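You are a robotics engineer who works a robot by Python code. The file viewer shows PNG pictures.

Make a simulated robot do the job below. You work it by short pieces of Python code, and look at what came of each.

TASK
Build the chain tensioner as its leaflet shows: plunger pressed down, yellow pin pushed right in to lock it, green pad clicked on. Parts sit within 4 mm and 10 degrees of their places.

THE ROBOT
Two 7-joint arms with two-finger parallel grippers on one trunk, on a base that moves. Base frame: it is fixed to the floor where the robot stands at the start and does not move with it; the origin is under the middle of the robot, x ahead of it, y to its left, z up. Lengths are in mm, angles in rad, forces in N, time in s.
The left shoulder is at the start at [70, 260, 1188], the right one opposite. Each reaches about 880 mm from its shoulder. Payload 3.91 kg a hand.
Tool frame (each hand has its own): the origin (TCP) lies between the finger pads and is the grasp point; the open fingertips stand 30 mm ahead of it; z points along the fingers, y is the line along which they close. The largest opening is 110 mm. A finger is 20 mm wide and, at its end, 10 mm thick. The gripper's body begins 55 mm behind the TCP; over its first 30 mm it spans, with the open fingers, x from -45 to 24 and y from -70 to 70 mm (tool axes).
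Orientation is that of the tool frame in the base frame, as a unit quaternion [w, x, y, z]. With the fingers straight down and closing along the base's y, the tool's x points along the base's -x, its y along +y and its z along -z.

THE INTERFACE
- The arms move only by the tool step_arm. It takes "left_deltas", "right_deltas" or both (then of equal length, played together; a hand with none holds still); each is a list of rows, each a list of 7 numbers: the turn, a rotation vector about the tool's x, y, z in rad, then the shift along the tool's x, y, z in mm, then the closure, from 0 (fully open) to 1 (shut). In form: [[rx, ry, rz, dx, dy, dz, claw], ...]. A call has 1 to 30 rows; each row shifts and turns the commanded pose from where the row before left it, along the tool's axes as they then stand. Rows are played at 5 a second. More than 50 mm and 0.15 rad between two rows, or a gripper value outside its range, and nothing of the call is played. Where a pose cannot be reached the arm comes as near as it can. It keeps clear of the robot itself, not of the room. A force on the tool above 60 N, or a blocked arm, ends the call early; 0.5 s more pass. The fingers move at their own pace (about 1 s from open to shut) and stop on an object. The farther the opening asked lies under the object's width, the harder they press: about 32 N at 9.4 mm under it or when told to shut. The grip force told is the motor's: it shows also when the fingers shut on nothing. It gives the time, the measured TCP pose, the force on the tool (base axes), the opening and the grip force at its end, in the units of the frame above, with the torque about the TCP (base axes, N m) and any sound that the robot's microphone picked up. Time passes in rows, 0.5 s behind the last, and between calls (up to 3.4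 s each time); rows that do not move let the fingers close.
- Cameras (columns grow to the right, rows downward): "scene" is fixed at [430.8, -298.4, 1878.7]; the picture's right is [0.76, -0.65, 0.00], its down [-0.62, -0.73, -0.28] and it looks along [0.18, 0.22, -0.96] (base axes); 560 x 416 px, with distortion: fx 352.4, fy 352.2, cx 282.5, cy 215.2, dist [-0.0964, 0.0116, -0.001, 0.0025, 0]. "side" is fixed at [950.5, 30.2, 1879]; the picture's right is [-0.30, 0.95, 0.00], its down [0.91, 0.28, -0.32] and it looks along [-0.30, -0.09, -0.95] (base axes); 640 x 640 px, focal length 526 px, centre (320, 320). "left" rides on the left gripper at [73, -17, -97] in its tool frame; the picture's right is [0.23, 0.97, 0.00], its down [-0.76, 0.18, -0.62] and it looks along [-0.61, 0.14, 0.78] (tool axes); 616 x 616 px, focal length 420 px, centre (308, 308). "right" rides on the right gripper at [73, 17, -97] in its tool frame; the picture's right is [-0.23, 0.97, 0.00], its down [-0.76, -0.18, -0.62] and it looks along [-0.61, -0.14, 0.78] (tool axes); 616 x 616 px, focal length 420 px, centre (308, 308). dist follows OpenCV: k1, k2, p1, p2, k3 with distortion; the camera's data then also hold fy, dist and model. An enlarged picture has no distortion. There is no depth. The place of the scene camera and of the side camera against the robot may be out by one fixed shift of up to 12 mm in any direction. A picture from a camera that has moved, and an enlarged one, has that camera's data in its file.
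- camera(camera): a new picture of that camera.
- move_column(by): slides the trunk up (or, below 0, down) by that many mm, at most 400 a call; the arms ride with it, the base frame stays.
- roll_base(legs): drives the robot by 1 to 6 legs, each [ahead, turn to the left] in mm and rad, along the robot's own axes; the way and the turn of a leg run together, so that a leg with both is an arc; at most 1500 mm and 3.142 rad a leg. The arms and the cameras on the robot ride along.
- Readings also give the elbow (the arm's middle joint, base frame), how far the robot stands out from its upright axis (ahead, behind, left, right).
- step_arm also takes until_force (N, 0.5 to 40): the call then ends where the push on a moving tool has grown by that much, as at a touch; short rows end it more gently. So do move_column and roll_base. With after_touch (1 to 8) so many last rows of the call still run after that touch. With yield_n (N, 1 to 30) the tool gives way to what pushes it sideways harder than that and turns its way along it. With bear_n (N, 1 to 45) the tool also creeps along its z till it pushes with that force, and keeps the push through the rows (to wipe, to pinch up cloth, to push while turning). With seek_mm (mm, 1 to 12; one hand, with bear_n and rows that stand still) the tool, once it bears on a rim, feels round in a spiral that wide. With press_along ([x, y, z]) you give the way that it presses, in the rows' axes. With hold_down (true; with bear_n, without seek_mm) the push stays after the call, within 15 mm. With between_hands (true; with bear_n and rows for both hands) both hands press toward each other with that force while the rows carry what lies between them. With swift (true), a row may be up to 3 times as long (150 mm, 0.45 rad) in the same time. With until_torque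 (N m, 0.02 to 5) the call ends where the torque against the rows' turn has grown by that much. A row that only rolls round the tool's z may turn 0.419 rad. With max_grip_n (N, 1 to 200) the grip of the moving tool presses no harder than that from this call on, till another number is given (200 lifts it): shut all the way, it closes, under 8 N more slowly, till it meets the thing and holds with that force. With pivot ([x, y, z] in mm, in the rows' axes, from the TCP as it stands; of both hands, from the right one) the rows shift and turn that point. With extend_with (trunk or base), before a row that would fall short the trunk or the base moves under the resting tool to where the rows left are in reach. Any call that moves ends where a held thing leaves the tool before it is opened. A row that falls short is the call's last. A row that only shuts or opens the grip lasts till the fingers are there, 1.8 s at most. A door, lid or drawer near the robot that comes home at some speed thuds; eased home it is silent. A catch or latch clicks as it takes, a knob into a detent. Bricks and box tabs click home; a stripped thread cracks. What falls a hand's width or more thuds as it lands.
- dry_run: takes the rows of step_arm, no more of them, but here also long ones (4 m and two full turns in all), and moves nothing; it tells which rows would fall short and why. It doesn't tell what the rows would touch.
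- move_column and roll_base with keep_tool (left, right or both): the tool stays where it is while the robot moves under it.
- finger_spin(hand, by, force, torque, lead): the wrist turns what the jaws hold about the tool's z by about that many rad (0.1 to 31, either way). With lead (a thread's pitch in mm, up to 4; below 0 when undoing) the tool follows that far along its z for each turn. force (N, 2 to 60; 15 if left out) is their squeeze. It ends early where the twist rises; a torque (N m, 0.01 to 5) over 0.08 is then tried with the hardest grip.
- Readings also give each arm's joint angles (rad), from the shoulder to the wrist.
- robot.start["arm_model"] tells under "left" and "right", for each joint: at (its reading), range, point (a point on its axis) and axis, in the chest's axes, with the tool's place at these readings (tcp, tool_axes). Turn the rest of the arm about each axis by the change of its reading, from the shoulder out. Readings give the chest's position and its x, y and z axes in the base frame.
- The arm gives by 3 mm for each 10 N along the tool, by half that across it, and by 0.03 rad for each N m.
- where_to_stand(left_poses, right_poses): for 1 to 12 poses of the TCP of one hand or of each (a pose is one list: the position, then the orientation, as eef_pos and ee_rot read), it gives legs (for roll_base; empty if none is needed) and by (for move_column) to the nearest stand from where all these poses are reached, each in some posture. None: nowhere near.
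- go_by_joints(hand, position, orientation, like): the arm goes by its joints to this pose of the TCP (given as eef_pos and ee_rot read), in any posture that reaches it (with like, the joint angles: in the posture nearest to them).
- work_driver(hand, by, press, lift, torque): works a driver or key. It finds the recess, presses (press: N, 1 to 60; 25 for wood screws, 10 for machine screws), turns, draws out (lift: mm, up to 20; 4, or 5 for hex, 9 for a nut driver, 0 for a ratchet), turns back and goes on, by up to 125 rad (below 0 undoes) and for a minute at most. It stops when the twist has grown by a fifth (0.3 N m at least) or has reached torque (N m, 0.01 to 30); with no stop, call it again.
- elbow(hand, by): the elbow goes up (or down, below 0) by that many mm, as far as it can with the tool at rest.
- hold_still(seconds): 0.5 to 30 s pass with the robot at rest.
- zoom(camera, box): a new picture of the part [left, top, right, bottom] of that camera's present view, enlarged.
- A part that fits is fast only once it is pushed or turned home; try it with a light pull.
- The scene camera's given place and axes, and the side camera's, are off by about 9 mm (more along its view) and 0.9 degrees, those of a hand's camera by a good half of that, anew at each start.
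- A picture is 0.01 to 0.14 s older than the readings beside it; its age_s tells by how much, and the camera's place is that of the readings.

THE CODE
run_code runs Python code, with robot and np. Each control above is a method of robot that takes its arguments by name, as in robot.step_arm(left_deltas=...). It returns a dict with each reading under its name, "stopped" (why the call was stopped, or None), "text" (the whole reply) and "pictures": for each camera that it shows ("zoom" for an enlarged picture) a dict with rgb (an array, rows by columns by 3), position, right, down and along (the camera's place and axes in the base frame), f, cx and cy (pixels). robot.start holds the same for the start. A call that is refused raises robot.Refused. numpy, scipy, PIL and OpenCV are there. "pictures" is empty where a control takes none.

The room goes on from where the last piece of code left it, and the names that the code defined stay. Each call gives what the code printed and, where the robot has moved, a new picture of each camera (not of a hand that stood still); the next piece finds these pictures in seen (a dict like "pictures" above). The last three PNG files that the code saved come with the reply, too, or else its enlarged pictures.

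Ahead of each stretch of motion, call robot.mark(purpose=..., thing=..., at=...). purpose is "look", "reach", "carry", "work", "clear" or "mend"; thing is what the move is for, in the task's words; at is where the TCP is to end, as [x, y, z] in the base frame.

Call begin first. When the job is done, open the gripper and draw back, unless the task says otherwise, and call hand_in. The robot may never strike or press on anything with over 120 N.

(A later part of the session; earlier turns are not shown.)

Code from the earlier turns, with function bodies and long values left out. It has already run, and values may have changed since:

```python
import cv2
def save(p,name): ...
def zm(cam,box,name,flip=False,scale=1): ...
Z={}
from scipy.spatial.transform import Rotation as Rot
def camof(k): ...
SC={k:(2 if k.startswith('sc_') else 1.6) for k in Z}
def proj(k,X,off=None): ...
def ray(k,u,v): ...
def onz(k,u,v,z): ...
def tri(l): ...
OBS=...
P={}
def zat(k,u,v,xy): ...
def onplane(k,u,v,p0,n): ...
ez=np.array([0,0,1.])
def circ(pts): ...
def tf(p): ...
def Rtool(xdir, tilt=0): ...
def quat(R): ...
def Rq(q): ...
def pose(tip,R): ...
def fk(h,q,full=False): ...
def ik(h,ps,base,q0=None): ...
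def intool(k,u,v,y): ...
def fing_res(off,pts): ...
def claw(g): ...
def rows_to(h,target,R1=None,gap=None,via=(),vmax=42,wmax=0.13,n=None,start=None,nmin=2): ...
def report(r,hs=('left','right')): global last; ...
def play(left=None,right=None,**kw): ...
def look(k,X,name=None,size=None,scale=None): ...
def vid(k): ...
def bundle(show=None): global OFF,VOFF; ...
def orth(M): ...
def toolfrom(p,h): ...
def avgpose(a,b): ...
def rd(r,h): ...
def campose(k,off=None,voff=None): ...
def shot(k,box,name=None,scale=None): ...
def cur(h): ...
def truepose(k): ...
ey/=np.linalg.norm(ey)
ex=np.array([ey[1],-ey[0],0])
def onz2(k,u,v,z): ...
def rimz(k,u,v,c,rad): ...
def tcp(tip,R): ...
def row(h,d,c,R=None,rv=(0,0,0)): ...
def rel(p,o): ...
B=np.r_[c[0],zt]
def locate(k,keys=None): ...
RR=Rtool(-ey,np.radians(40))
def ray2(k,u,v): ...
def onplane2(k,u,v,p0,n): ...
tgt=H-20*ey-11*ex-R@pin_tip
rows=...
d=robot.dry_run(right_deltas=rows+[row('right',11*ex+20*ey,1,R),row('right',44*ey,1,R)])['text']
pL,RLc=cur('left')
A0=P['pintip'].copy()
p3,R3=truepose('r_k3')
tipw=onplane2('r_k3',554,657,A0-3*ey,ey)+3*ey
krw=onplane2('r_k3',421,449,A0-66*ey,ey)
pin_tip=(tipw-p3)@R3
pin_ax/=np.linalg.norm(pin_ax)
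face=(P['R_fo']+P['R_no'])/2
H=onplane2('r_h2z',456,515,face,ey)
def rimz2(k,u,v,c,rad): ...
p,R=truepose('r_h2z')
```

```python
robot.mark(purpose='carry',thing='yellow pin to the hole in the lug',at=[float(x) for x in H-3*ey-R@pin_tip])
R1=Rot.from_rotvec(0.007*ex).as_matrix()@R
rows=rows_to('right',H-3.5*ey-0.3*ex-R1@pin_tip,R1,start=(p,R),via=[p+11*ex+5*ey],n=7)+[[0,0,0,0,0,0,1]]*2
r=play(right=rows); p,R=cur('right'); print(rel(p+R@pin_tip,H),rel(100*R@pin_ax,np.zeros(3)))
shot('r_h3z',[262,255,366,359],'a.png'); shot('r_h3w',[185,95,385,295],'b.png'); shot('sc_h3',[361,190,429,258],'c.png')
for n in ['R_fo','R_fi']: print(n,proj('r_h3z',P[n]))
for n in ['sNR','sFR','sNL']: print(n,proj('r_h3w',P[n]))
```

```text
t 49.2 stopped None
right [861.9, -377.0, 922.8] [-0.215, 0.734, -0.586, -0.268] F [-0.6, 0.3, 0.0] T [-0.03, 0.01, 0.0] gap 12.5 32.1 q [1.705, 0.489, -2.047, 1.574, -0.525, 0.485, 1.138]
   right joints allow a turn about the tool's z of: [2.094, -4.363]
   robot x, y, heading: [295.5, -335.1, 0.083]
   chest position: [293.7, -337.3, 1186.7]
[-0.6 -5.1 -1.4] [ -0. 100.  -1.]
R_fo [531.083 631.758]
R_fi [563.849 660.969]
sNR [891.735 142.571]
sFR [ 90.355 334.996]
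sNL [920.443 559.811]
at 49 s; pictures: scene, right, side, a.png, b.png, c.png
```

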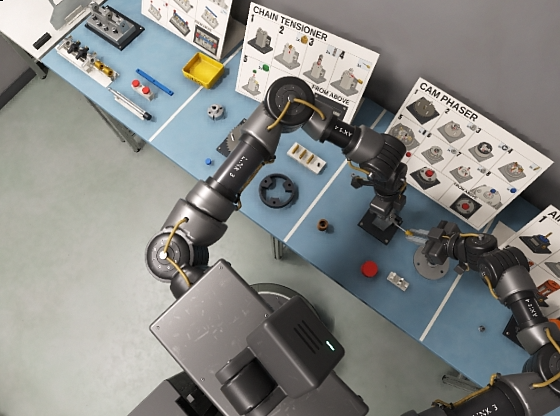

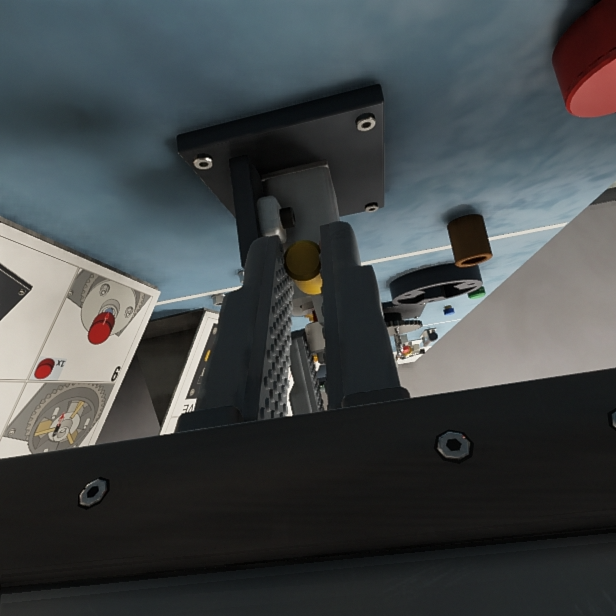

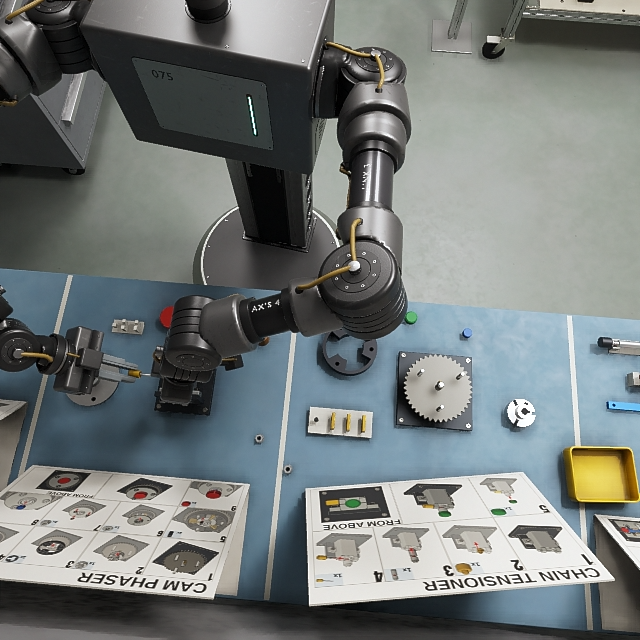

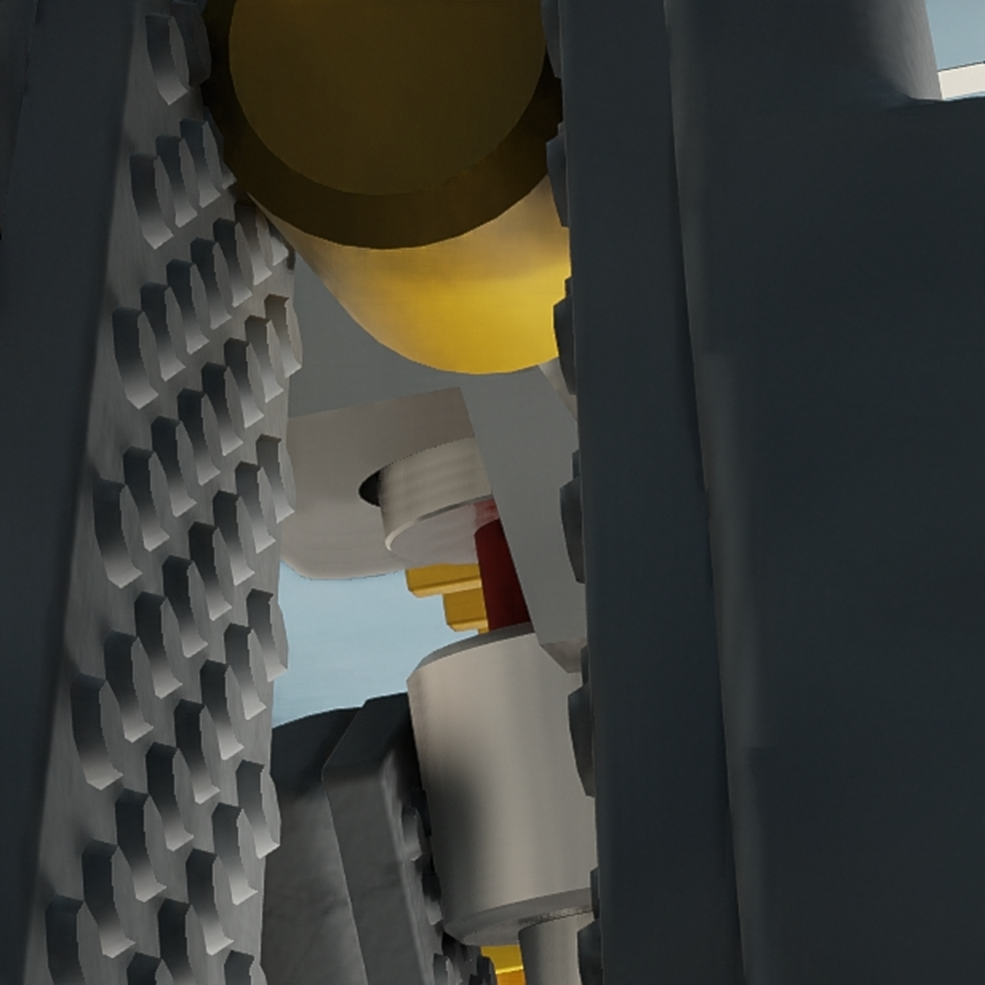

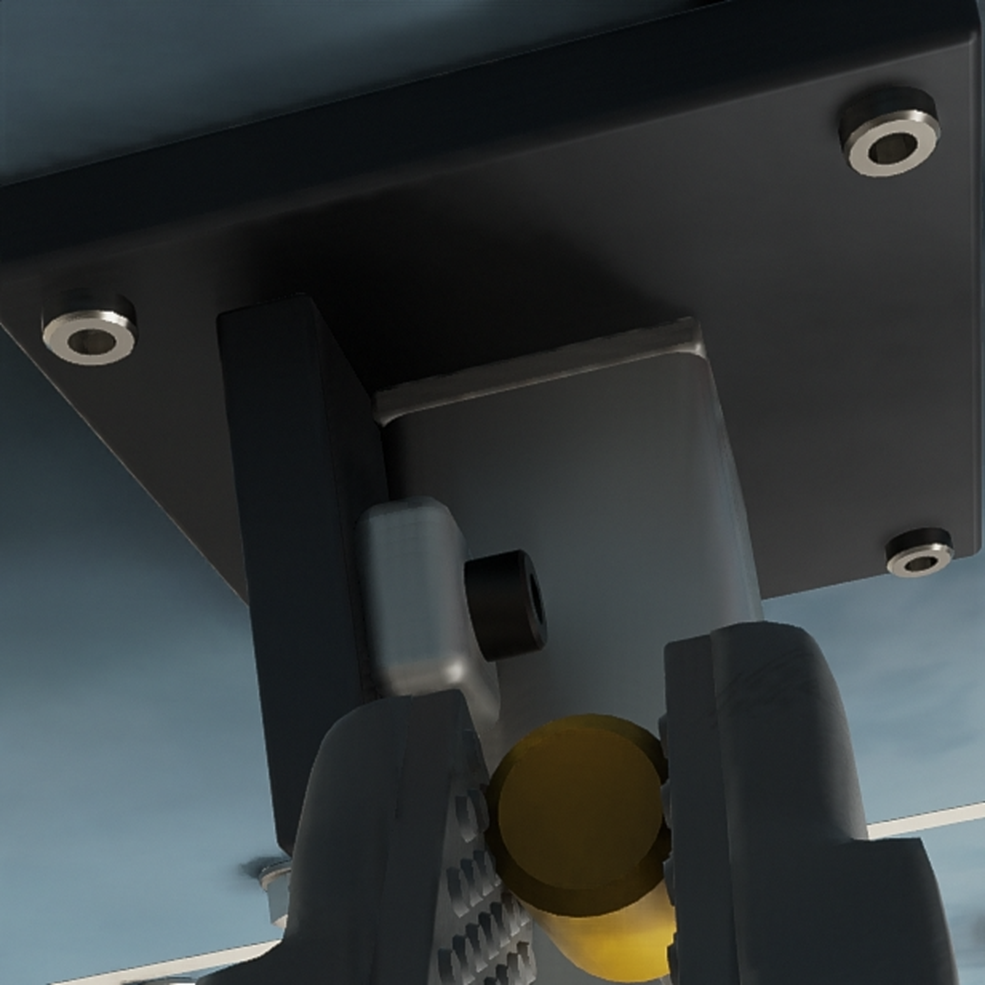

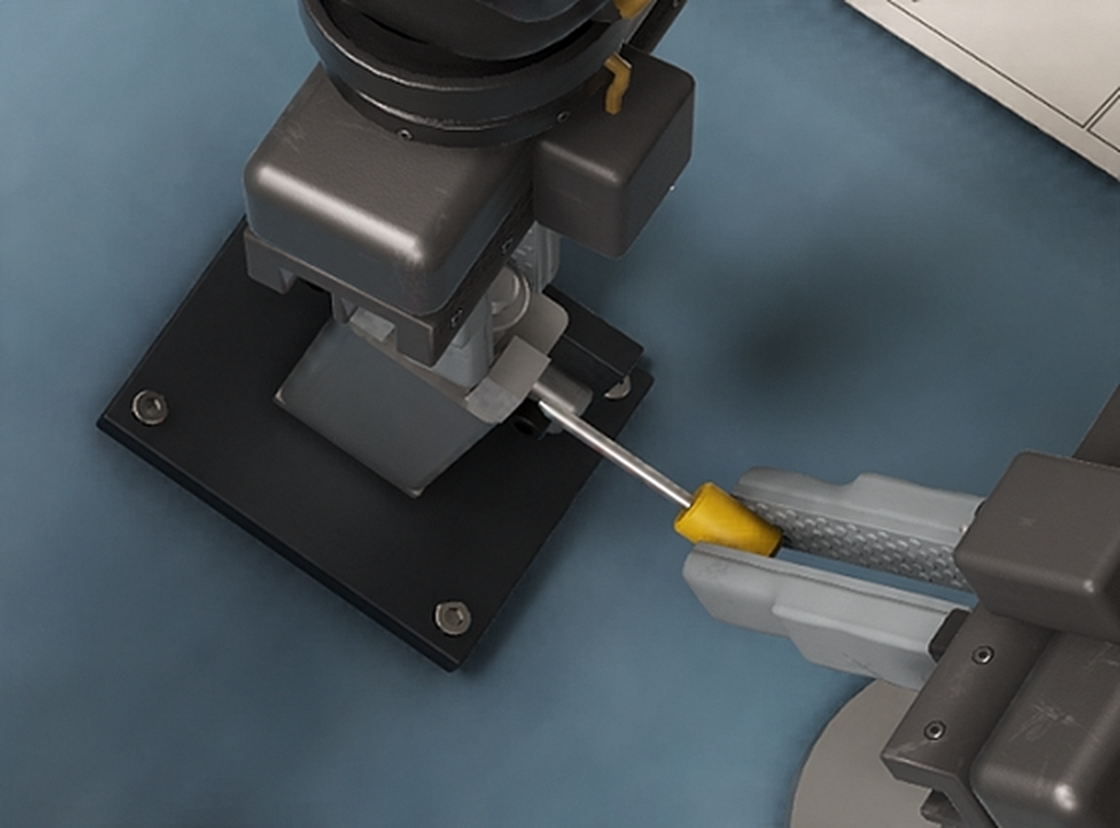

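```python
OBS['R_fo'].append(('r_h3z',540,645)); OBS['R_fi'].append(('r_h3z',572,674))
OBS['sNR'].append(('r_h3w',893,149)); OBS['sFR'].append(('r_h3w',91,341)); OBS['sNL'].append(('r_h3w',921,563))
p,R=locate('r_h3z',['r_h3z','r_h3w']); print('tip',rel(p+R@pin_tip,H),'axis',rel(100*R@pin_ax,np.zeros(3)))
print('tip by scene',rel(onz('sc_h3',539,401,(p+R@pin_tip)[2]),H),rel(onz('sc_h3',690,503,(p+R@pin_tip)[2]+.5),H))
print('groove',rimz2('r_h3z',450,503,B,9.8),rimz2('r_h3z',480,640,B,9.8))
```

```text
loc [-0.167  2.273  0.154] [ 0.288  0.071 -0.717] [ 0.5 -0.5  0.5  0.5  0.5  0.6 -0.6 -0.4 -0.7 -0.2]
tip [-0.4 -5.1 -2.1] axis [ -0.  100.   -0.9]
tip by scene [-0.5 -4.  -2.1] [ -0.5 -46.   -1.6]
groove -3.9 3.8
at 49 s; pictures: none, as the robot has not moved
```

```python
d=0.3*ex+2.2*ey+1.8*ez
r=play(right=[row('right',d*.5,1,R)]*2+[[0,0,0,0,0,0,1]]); p,R=cur('right'); print(rel(p+R@pin_tip,H))
shot('r_h4z',[262,255,366,359],'a.png'); shot('sc_h4',[361,190,429,258],'c.png')
def track(k0,k1,u,v,w=28,s=90):
    a=cv2.resize(Z[k0]['rgb'].astype(np.uint8),None,fx=SC[k0],fy=SC[k0],interpolation=cv2.INTER_CUBIC); b=cv2.resize(Z[k1]['rgb'].astype(np.uint8),None,fx=SC[k1],fy=SC[k1],interpolation=cv2.INTER_CUBIC)
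    m=cv2.matchTemplate(b[v-s:v+s,u-s:u+s],a[v-w:v+w,u-w:u+w],cv2.TM_CCOEFF_NORMED); _,mx,_,l=cv2.minMaxLoc(m); return u-s+l[0]+w,v-s+l[1]+w,round(mx,2)
t=track('r_h3z','r_h4z',540,645); print(t)
OBS['R_fo'].append(('r_h4z',t[0],t[1])); p,R=locate('r_h4z'); print('tip',rel(p+R@pin_tip,H),'axis',rel(100*R@pin_ax,np.zeros(3)))
```

```text
t 49.9 stopped None
right [861.3, -374.5, 924.9] [-0.215, 0.734, -0.586, -0.268] F [0.3, 0.4, -0.4] T [0.01, 0.03, -0.07] gap 12.5 31.9 q [1.709, 0.485, -2.042, 1.576, -0.529, 0.485, 1.143]
   right joints allow a turn about the tool's z of: [2.094, -4.363]
   robot x, y, heading: [295.5, -335.1, 0.083]
   chest position: [293.7, -337.3, 1186.7]
[-0.5 -2.7  0.2]
(532, 600, 0.99)
loc [-0.497 -0.148 -0.508] [ 0.421 -0.035 -0.402] [-0.2 -0.2]
tip [-0.1 -2.8 -0.2] axis [ -0.1 100.   -1.1]
at 50 s; pictures: scene, side, a.png, c.png
```

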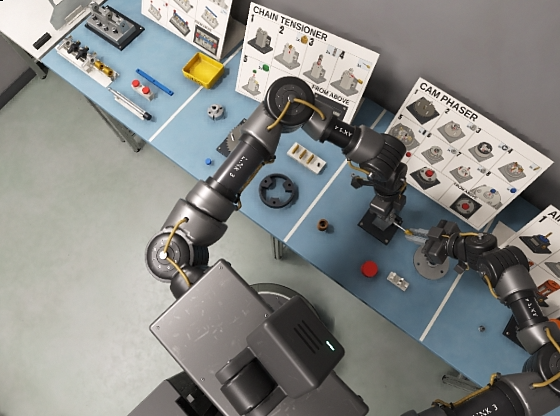

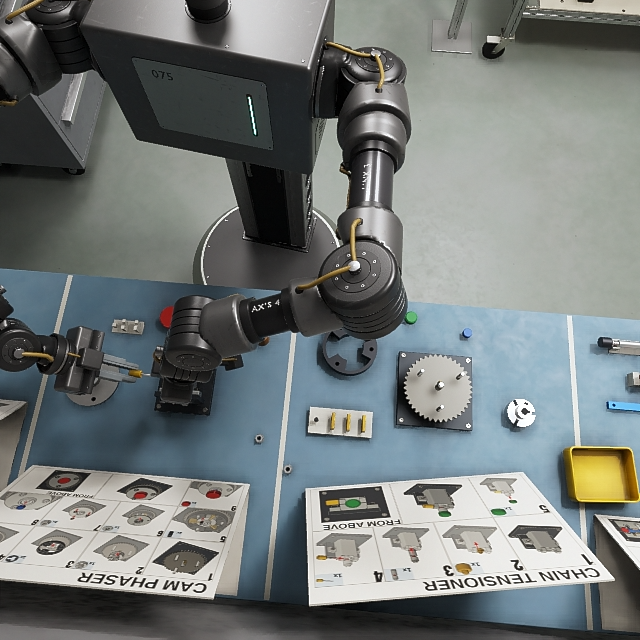

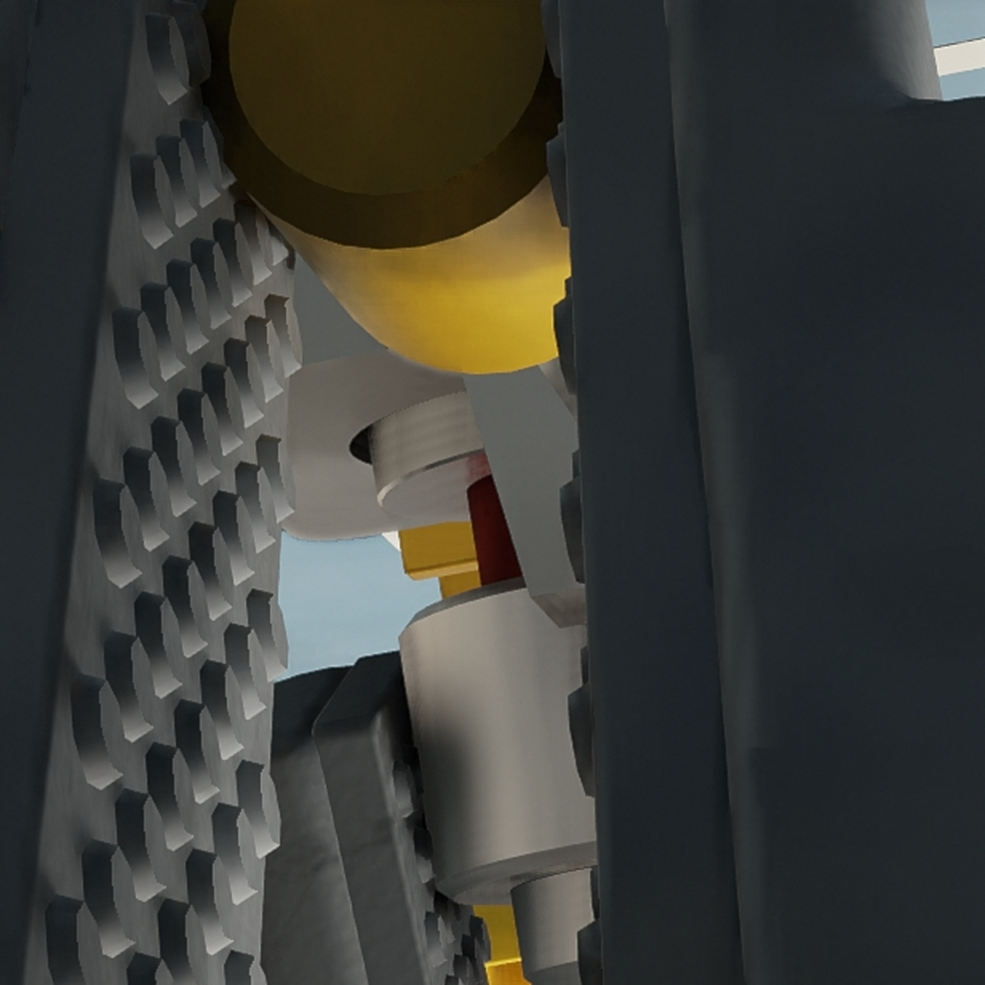

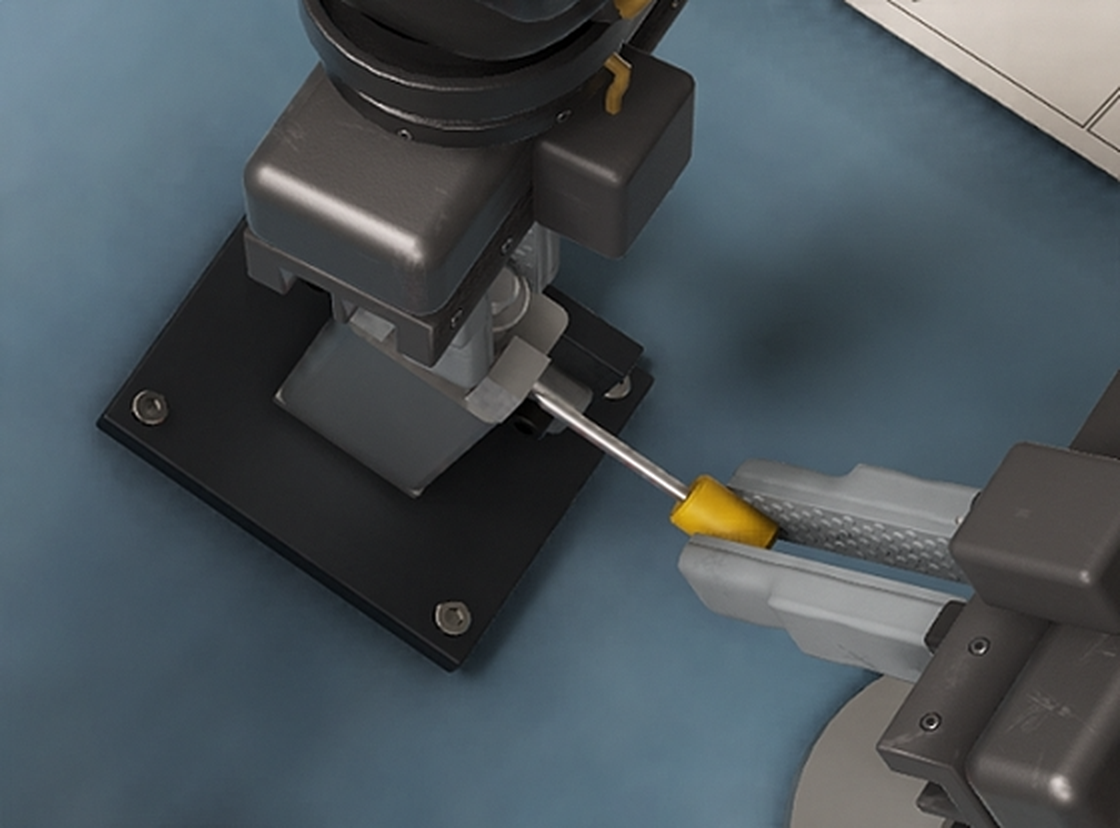

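```python
robot.mark(purpose='work',thing='yellow pin (push right in)',at=[float(x) for x in p+45.5*ey])
rows=[row('right',1.3*ey,1,R)]*6+[row('right',2.4*ey,1,R)]*10+[row('right',1.5*ey,1,R)]*11
r=play(right=rows,until_force=6); p,R=cur('right'); print(rel(p+R@pin_tip,H),r['left_ft_force'],r['left_eef_pos'])
shot('r_h5z',[221,172,411,362],'a.png'); shot('sc_h5',[361,190,429,258],'c.png');
```

```text
t 55.5 stopped None
right [849.8, -331.0, 925.7] [-0.215, 0.732, -0.586, -0.272] F [0.8, -5.2, 1.6] T [-0.06, -0.02, 0.07] gap 12.4 32.4 q [1.682, 0.41, -1.997, 1.573, -0.538, 0.431, 1.203]
   right joints allow a turn about the tool's z of: [2.094, -4.363]
   robot x, y, heading: [295.5, -335.1, 0.081]
   chest position: [293.8, -337.8, 1186.7]
[-1.6 41.7  1.1] [0.6, 1.1, 8.4] [843.8, -268.3, 941.3]
at 56 s; pictures: scene, right, side, a.png, c.png
```

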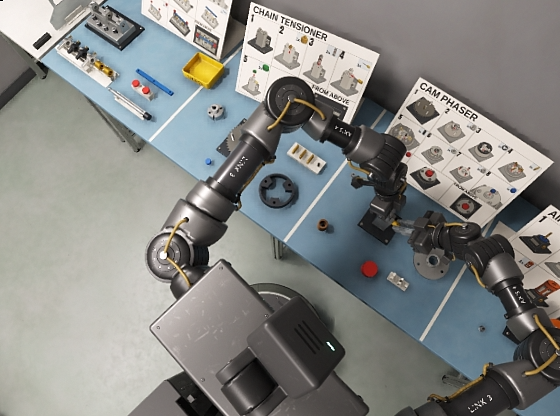

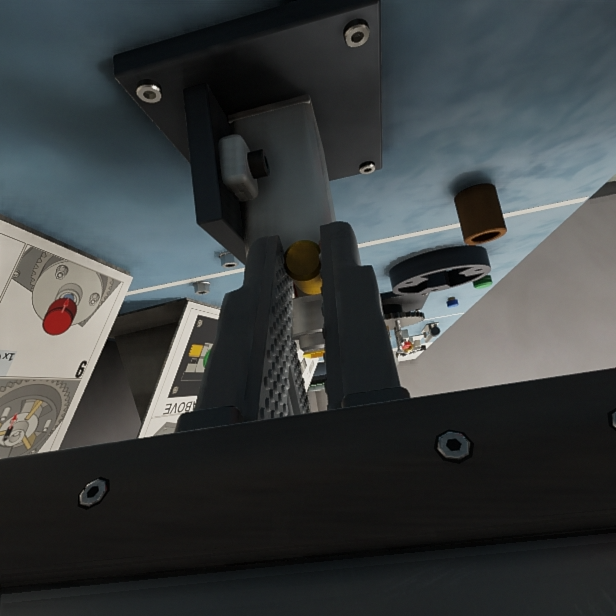

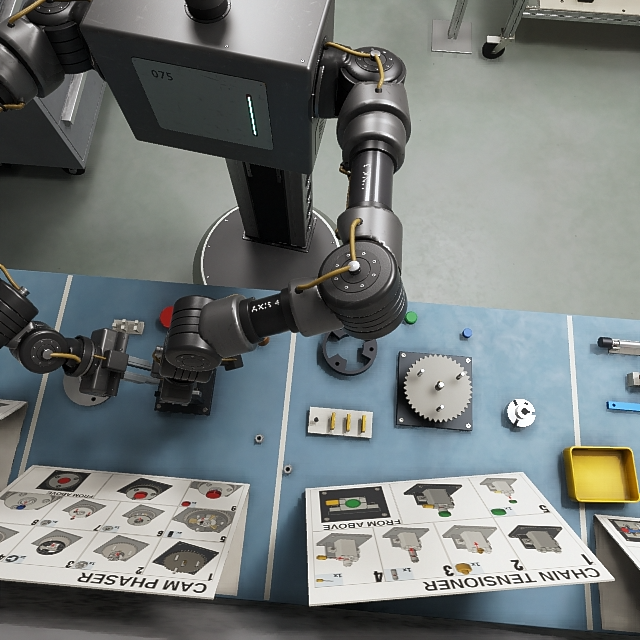

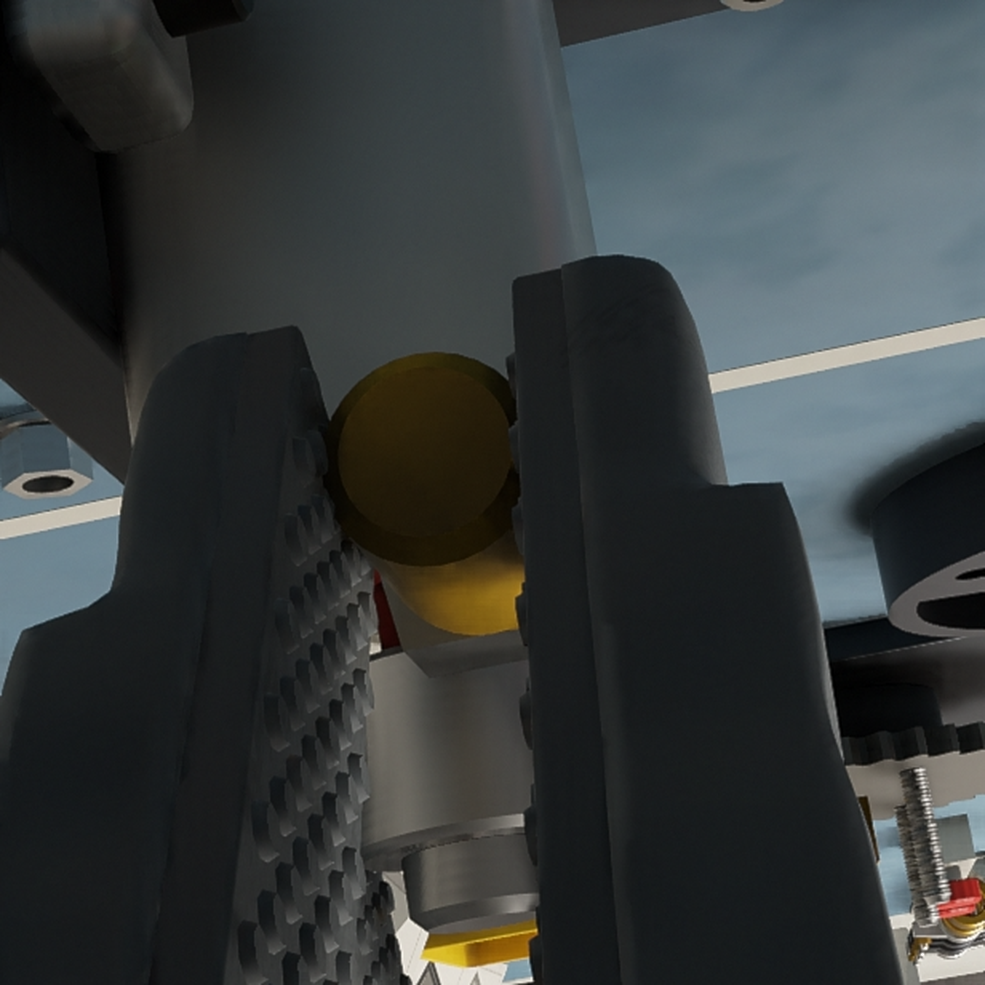

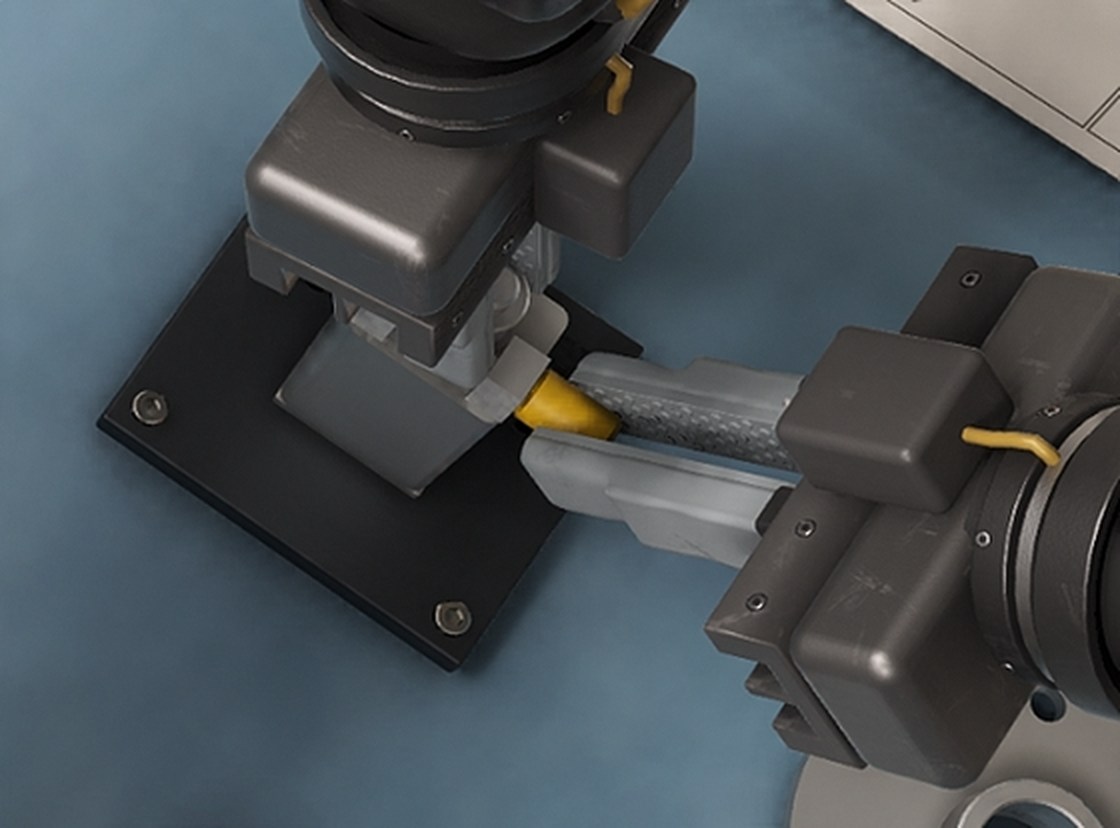

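```python
r=play(right=[row('right',0.7*ey,1,R)]*4+[[0,0,0,0,0,0,1]]*2,until_force=9); p,R=cur('right'); print(rel(p+R@pin_tip,H),r['left_ft_force'],r['left_eef_pos'])
shot('r_h6z',[221,172,411,362],'a.png'); shot('sc_h6',[361,190,429,258],'c.png')
print(track('r_h5z','r_h6z',420,660,w=22,s=50),track('sc_h5','sc_h6',570,410,w=20,s=40))
```

```text
t 57.0 stopped None
right [849.8, -330.9, 925.8] [-0.214, 0.732, -0.587, -0.27] F [1.3, -8.4, 0.8] T [-0.13, 0.01, 0.04] gap 12.4 32.2 q [1.684, 0.407, -1.995, 1.573, -0.543, 0.429, 1.206]
   right joints allow a turn about the tool's z of: [2.094, -4.363]
   robot x, y, heading: [295.5, -335.1, 0.081]
   chest position: [293.5, -338.9, 1186.8]
[-1.7 42.2  2.2] [1.5, 1.4, 6.9] [843.9, -268.5, 941.4]
(420, 660, 1.0) (570, 410, 1.0)
at 57 s; pictures: scene, side, a.png, c.png
```

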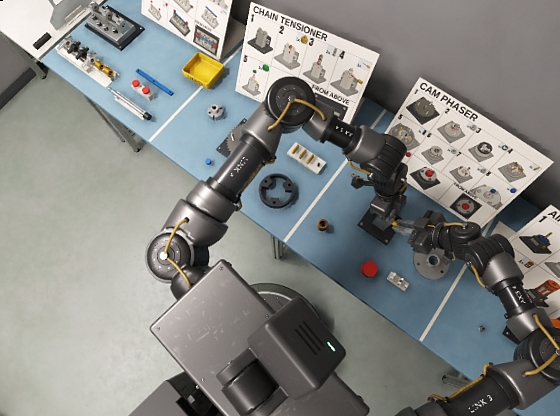

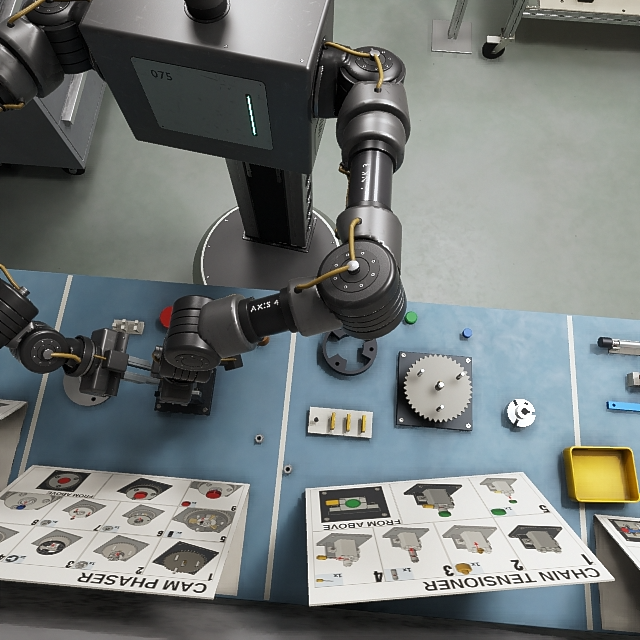

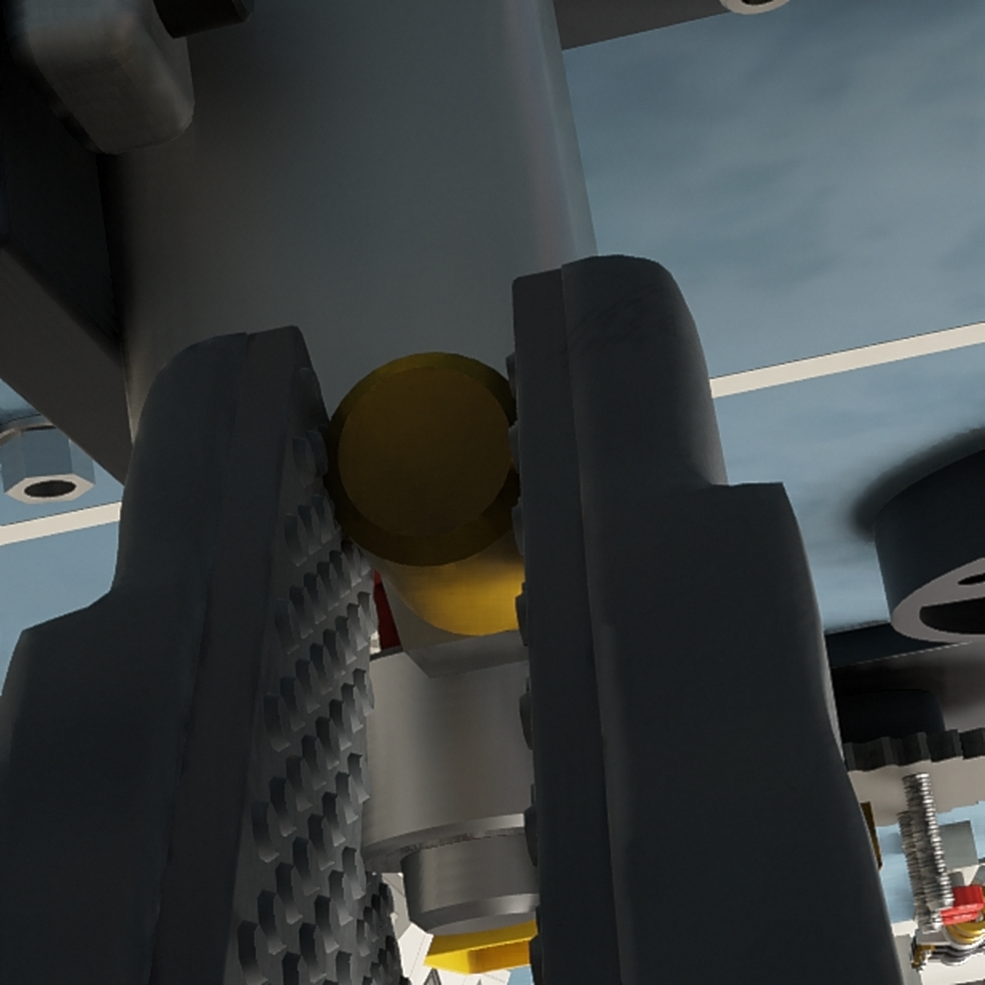

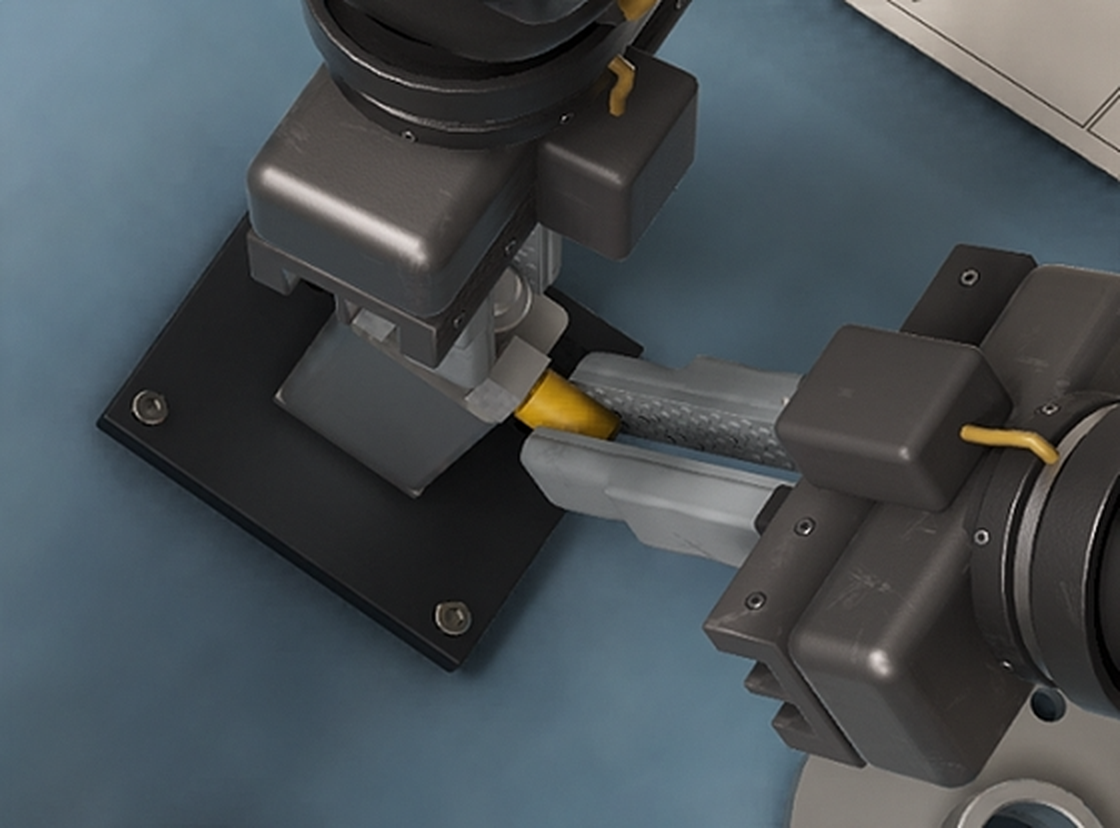

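```python
pL,RLc=cur('left'); pR,RRc=cur('right')
robot.mark(purpose='clear',thing='plunger (ease up onto the pin)',at=[float(x) for x in pL+[0,0,2]])
r=play(left=[row('left',[0,0,1.2],1,RLc)]*4+[[0,0,0,0,0,0,1]]*2,right=[row('right',-0.9*ey,1,RRc)]*4+[[0,0,0,0,0,0,1]]*2)
print(cur('left')[0]-pL,cur('right')[0]-pR)
shot('r_h7z',[221,172,411,362],'a.png');
```

```text
t 58.3 stopped None
left [845.9, -267.9, 943.1] [0.137, 0.614, 0.77, -0.108] F [0.1, -1.6, 2.3] T [-0.1, -0.06, 0.01] gap 18.9 32.1 q [1.784, 0.236, -1.916, 1.613, -0.909, 0.201, 1.581]
right [850.1, -330.9, 925.6] [-0.217, 0.734, -0.585, -0.27] F [-0.3, -5.5, 1.4] T [-0.14, -0.01, 0.07] gap 12.4 31.7 q [1.682, 0.41, -1.993, 1.574, -0.539, 0.428, 1.197]
   left joints allow a turn about the tool's z of: [4.887, -1.571]
   right joints allow a turn about the tool's z of: [2.094, -4.363]
   robot x, y, heading: [295.5, -335.1, 0.083]
   chest position: [293.8, -338.6, 1186.8]
[1.242 0.051 2.058] [ 0.854 -0.495 -0.599]
at 58 s; pictures: scene, side, a.png
```

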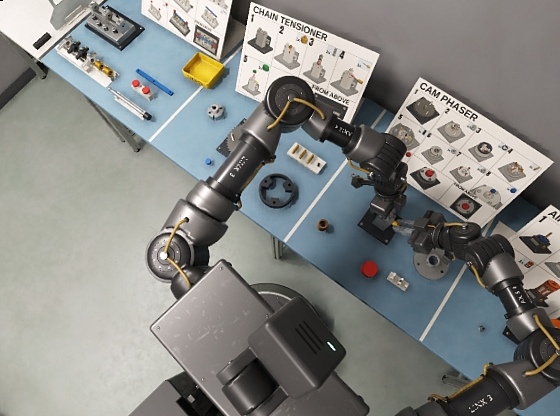

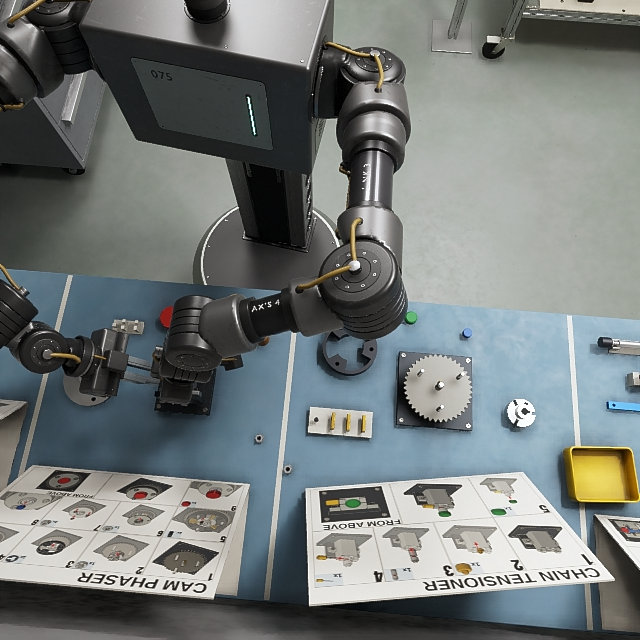

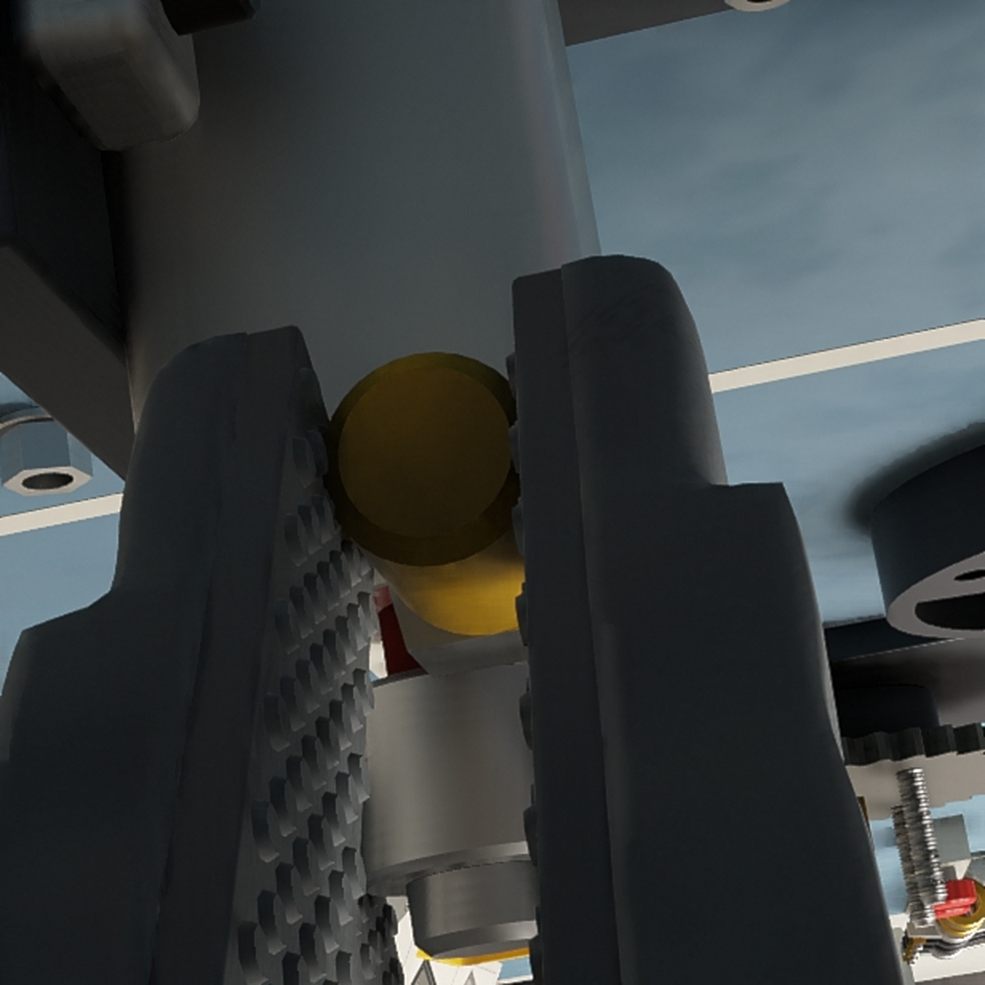

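```python
pL,RLc=cur('left'); pR,RRc=cur('right')
backR=pR-95*ey+55*ez
robot.mark(purpose='clear',thing='yellow pin and plunger',at=[float(x) for x in backR])
Lr=[row('left',[0,0,0.6],claw(22),RLc),[0,0,0,0,0,0,claw(32)],[0,0,0,0,0,0,claw(40)],[0,0,0,0,0,0,claw(40)]]
Rr=[row('right',-1.2*ey,1,RRc),row('right',-0.6*ey,claw(18),RRc),[0,0,0,0,0,0,claw(30)],[0,0,0,0,0,0,claw(40)]]
r=play(left=Lr,right=Rr)
assert r['left_finger_gap']>30 and r['right_finger_gap']>25
Rr=rows_to('right',backR,None,gap=60,via=[pR-40*RRc[:,2]],n=7)
Lr=rows_to('left',pL+55*ez+25*ey-8*ex,None,gap=44,via=[pL+35*ez+5*ey],n=7)
r=play(left=Lr,right=Rr)
look('r_d1',B+[0,0,15],'a.png'); shot('sc_d1',[350,182,418,250],'b.png'); look('l_d1',B+[0,0,18],'c.png',size=170)
```

```text
t 60.1 stopped None
left [843.9, -267.8, 943.3] [0.137, 0.614, 0.77, -0.108] F [0.9, 0.6, -0.5] T [0.02, 0.02, 0.02] gap 39.8 0.0 q [1.787, 0.236, -1.915, 1.614, -0.913, 0.202, 1.585]
right [852.9, -330.8, 923.8] [-0.217, 0.732, -0.586, -0.27] F [-0.5, 0.5, 0.1] T [-0.01, -0.04, 0.02] gap 40.4 0.1 q [1.698, 0.408, -2.018, 1.578, -0.513, 0.433, 1.213]
   left joints allow a turn about the tool's z of: [4.887, -1.571]
   right joints allow a turn about the tool's z of: [2.094, -4.363]
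   robot x, y, heading: [295.5, -335.1, 0.083]
   chest position: [295.0, -338.2, 1184.9]
t 62.0 stopped None
left [833.2, -246.1, 998.8] [0.136, 0.614, 0.77, -0.108] F [-0.1, 0.3, 0.8] T [-0.01, 0.01, 0.0] gap 43.9 0.1 q [1.876, 0.307, -1.862, 1.695, -0.977, 0.265, 1.613]
right [871.2, -422.3, 980.4] [-0.217, 0.732, -0.586, -0.271] F [-0.1, -0.2, -0.2] T [0.0, -0.02, 0.01] gap 60.5 0.0 q [1.827, 0.59, -2.051, 1.607, -0.585, 0.6, 1.126]
   left joints allow a turn about the tool's z of: [4.887, -1.396]
   right joints allow a turn about the tool's z of: [2.094, -4.363]
   robot x, y, heading: [295.5, -335.1, 0.083]
   chest position: [294.1, -336.6, 1186.4]
r_d1 [265, 200, 104] pred [501. 508.]
l_d1 [233, 110, 170] pred [497. 489.]
at 62 s; pictures: scene, right, left, side, a.png, b.png, c.png
```

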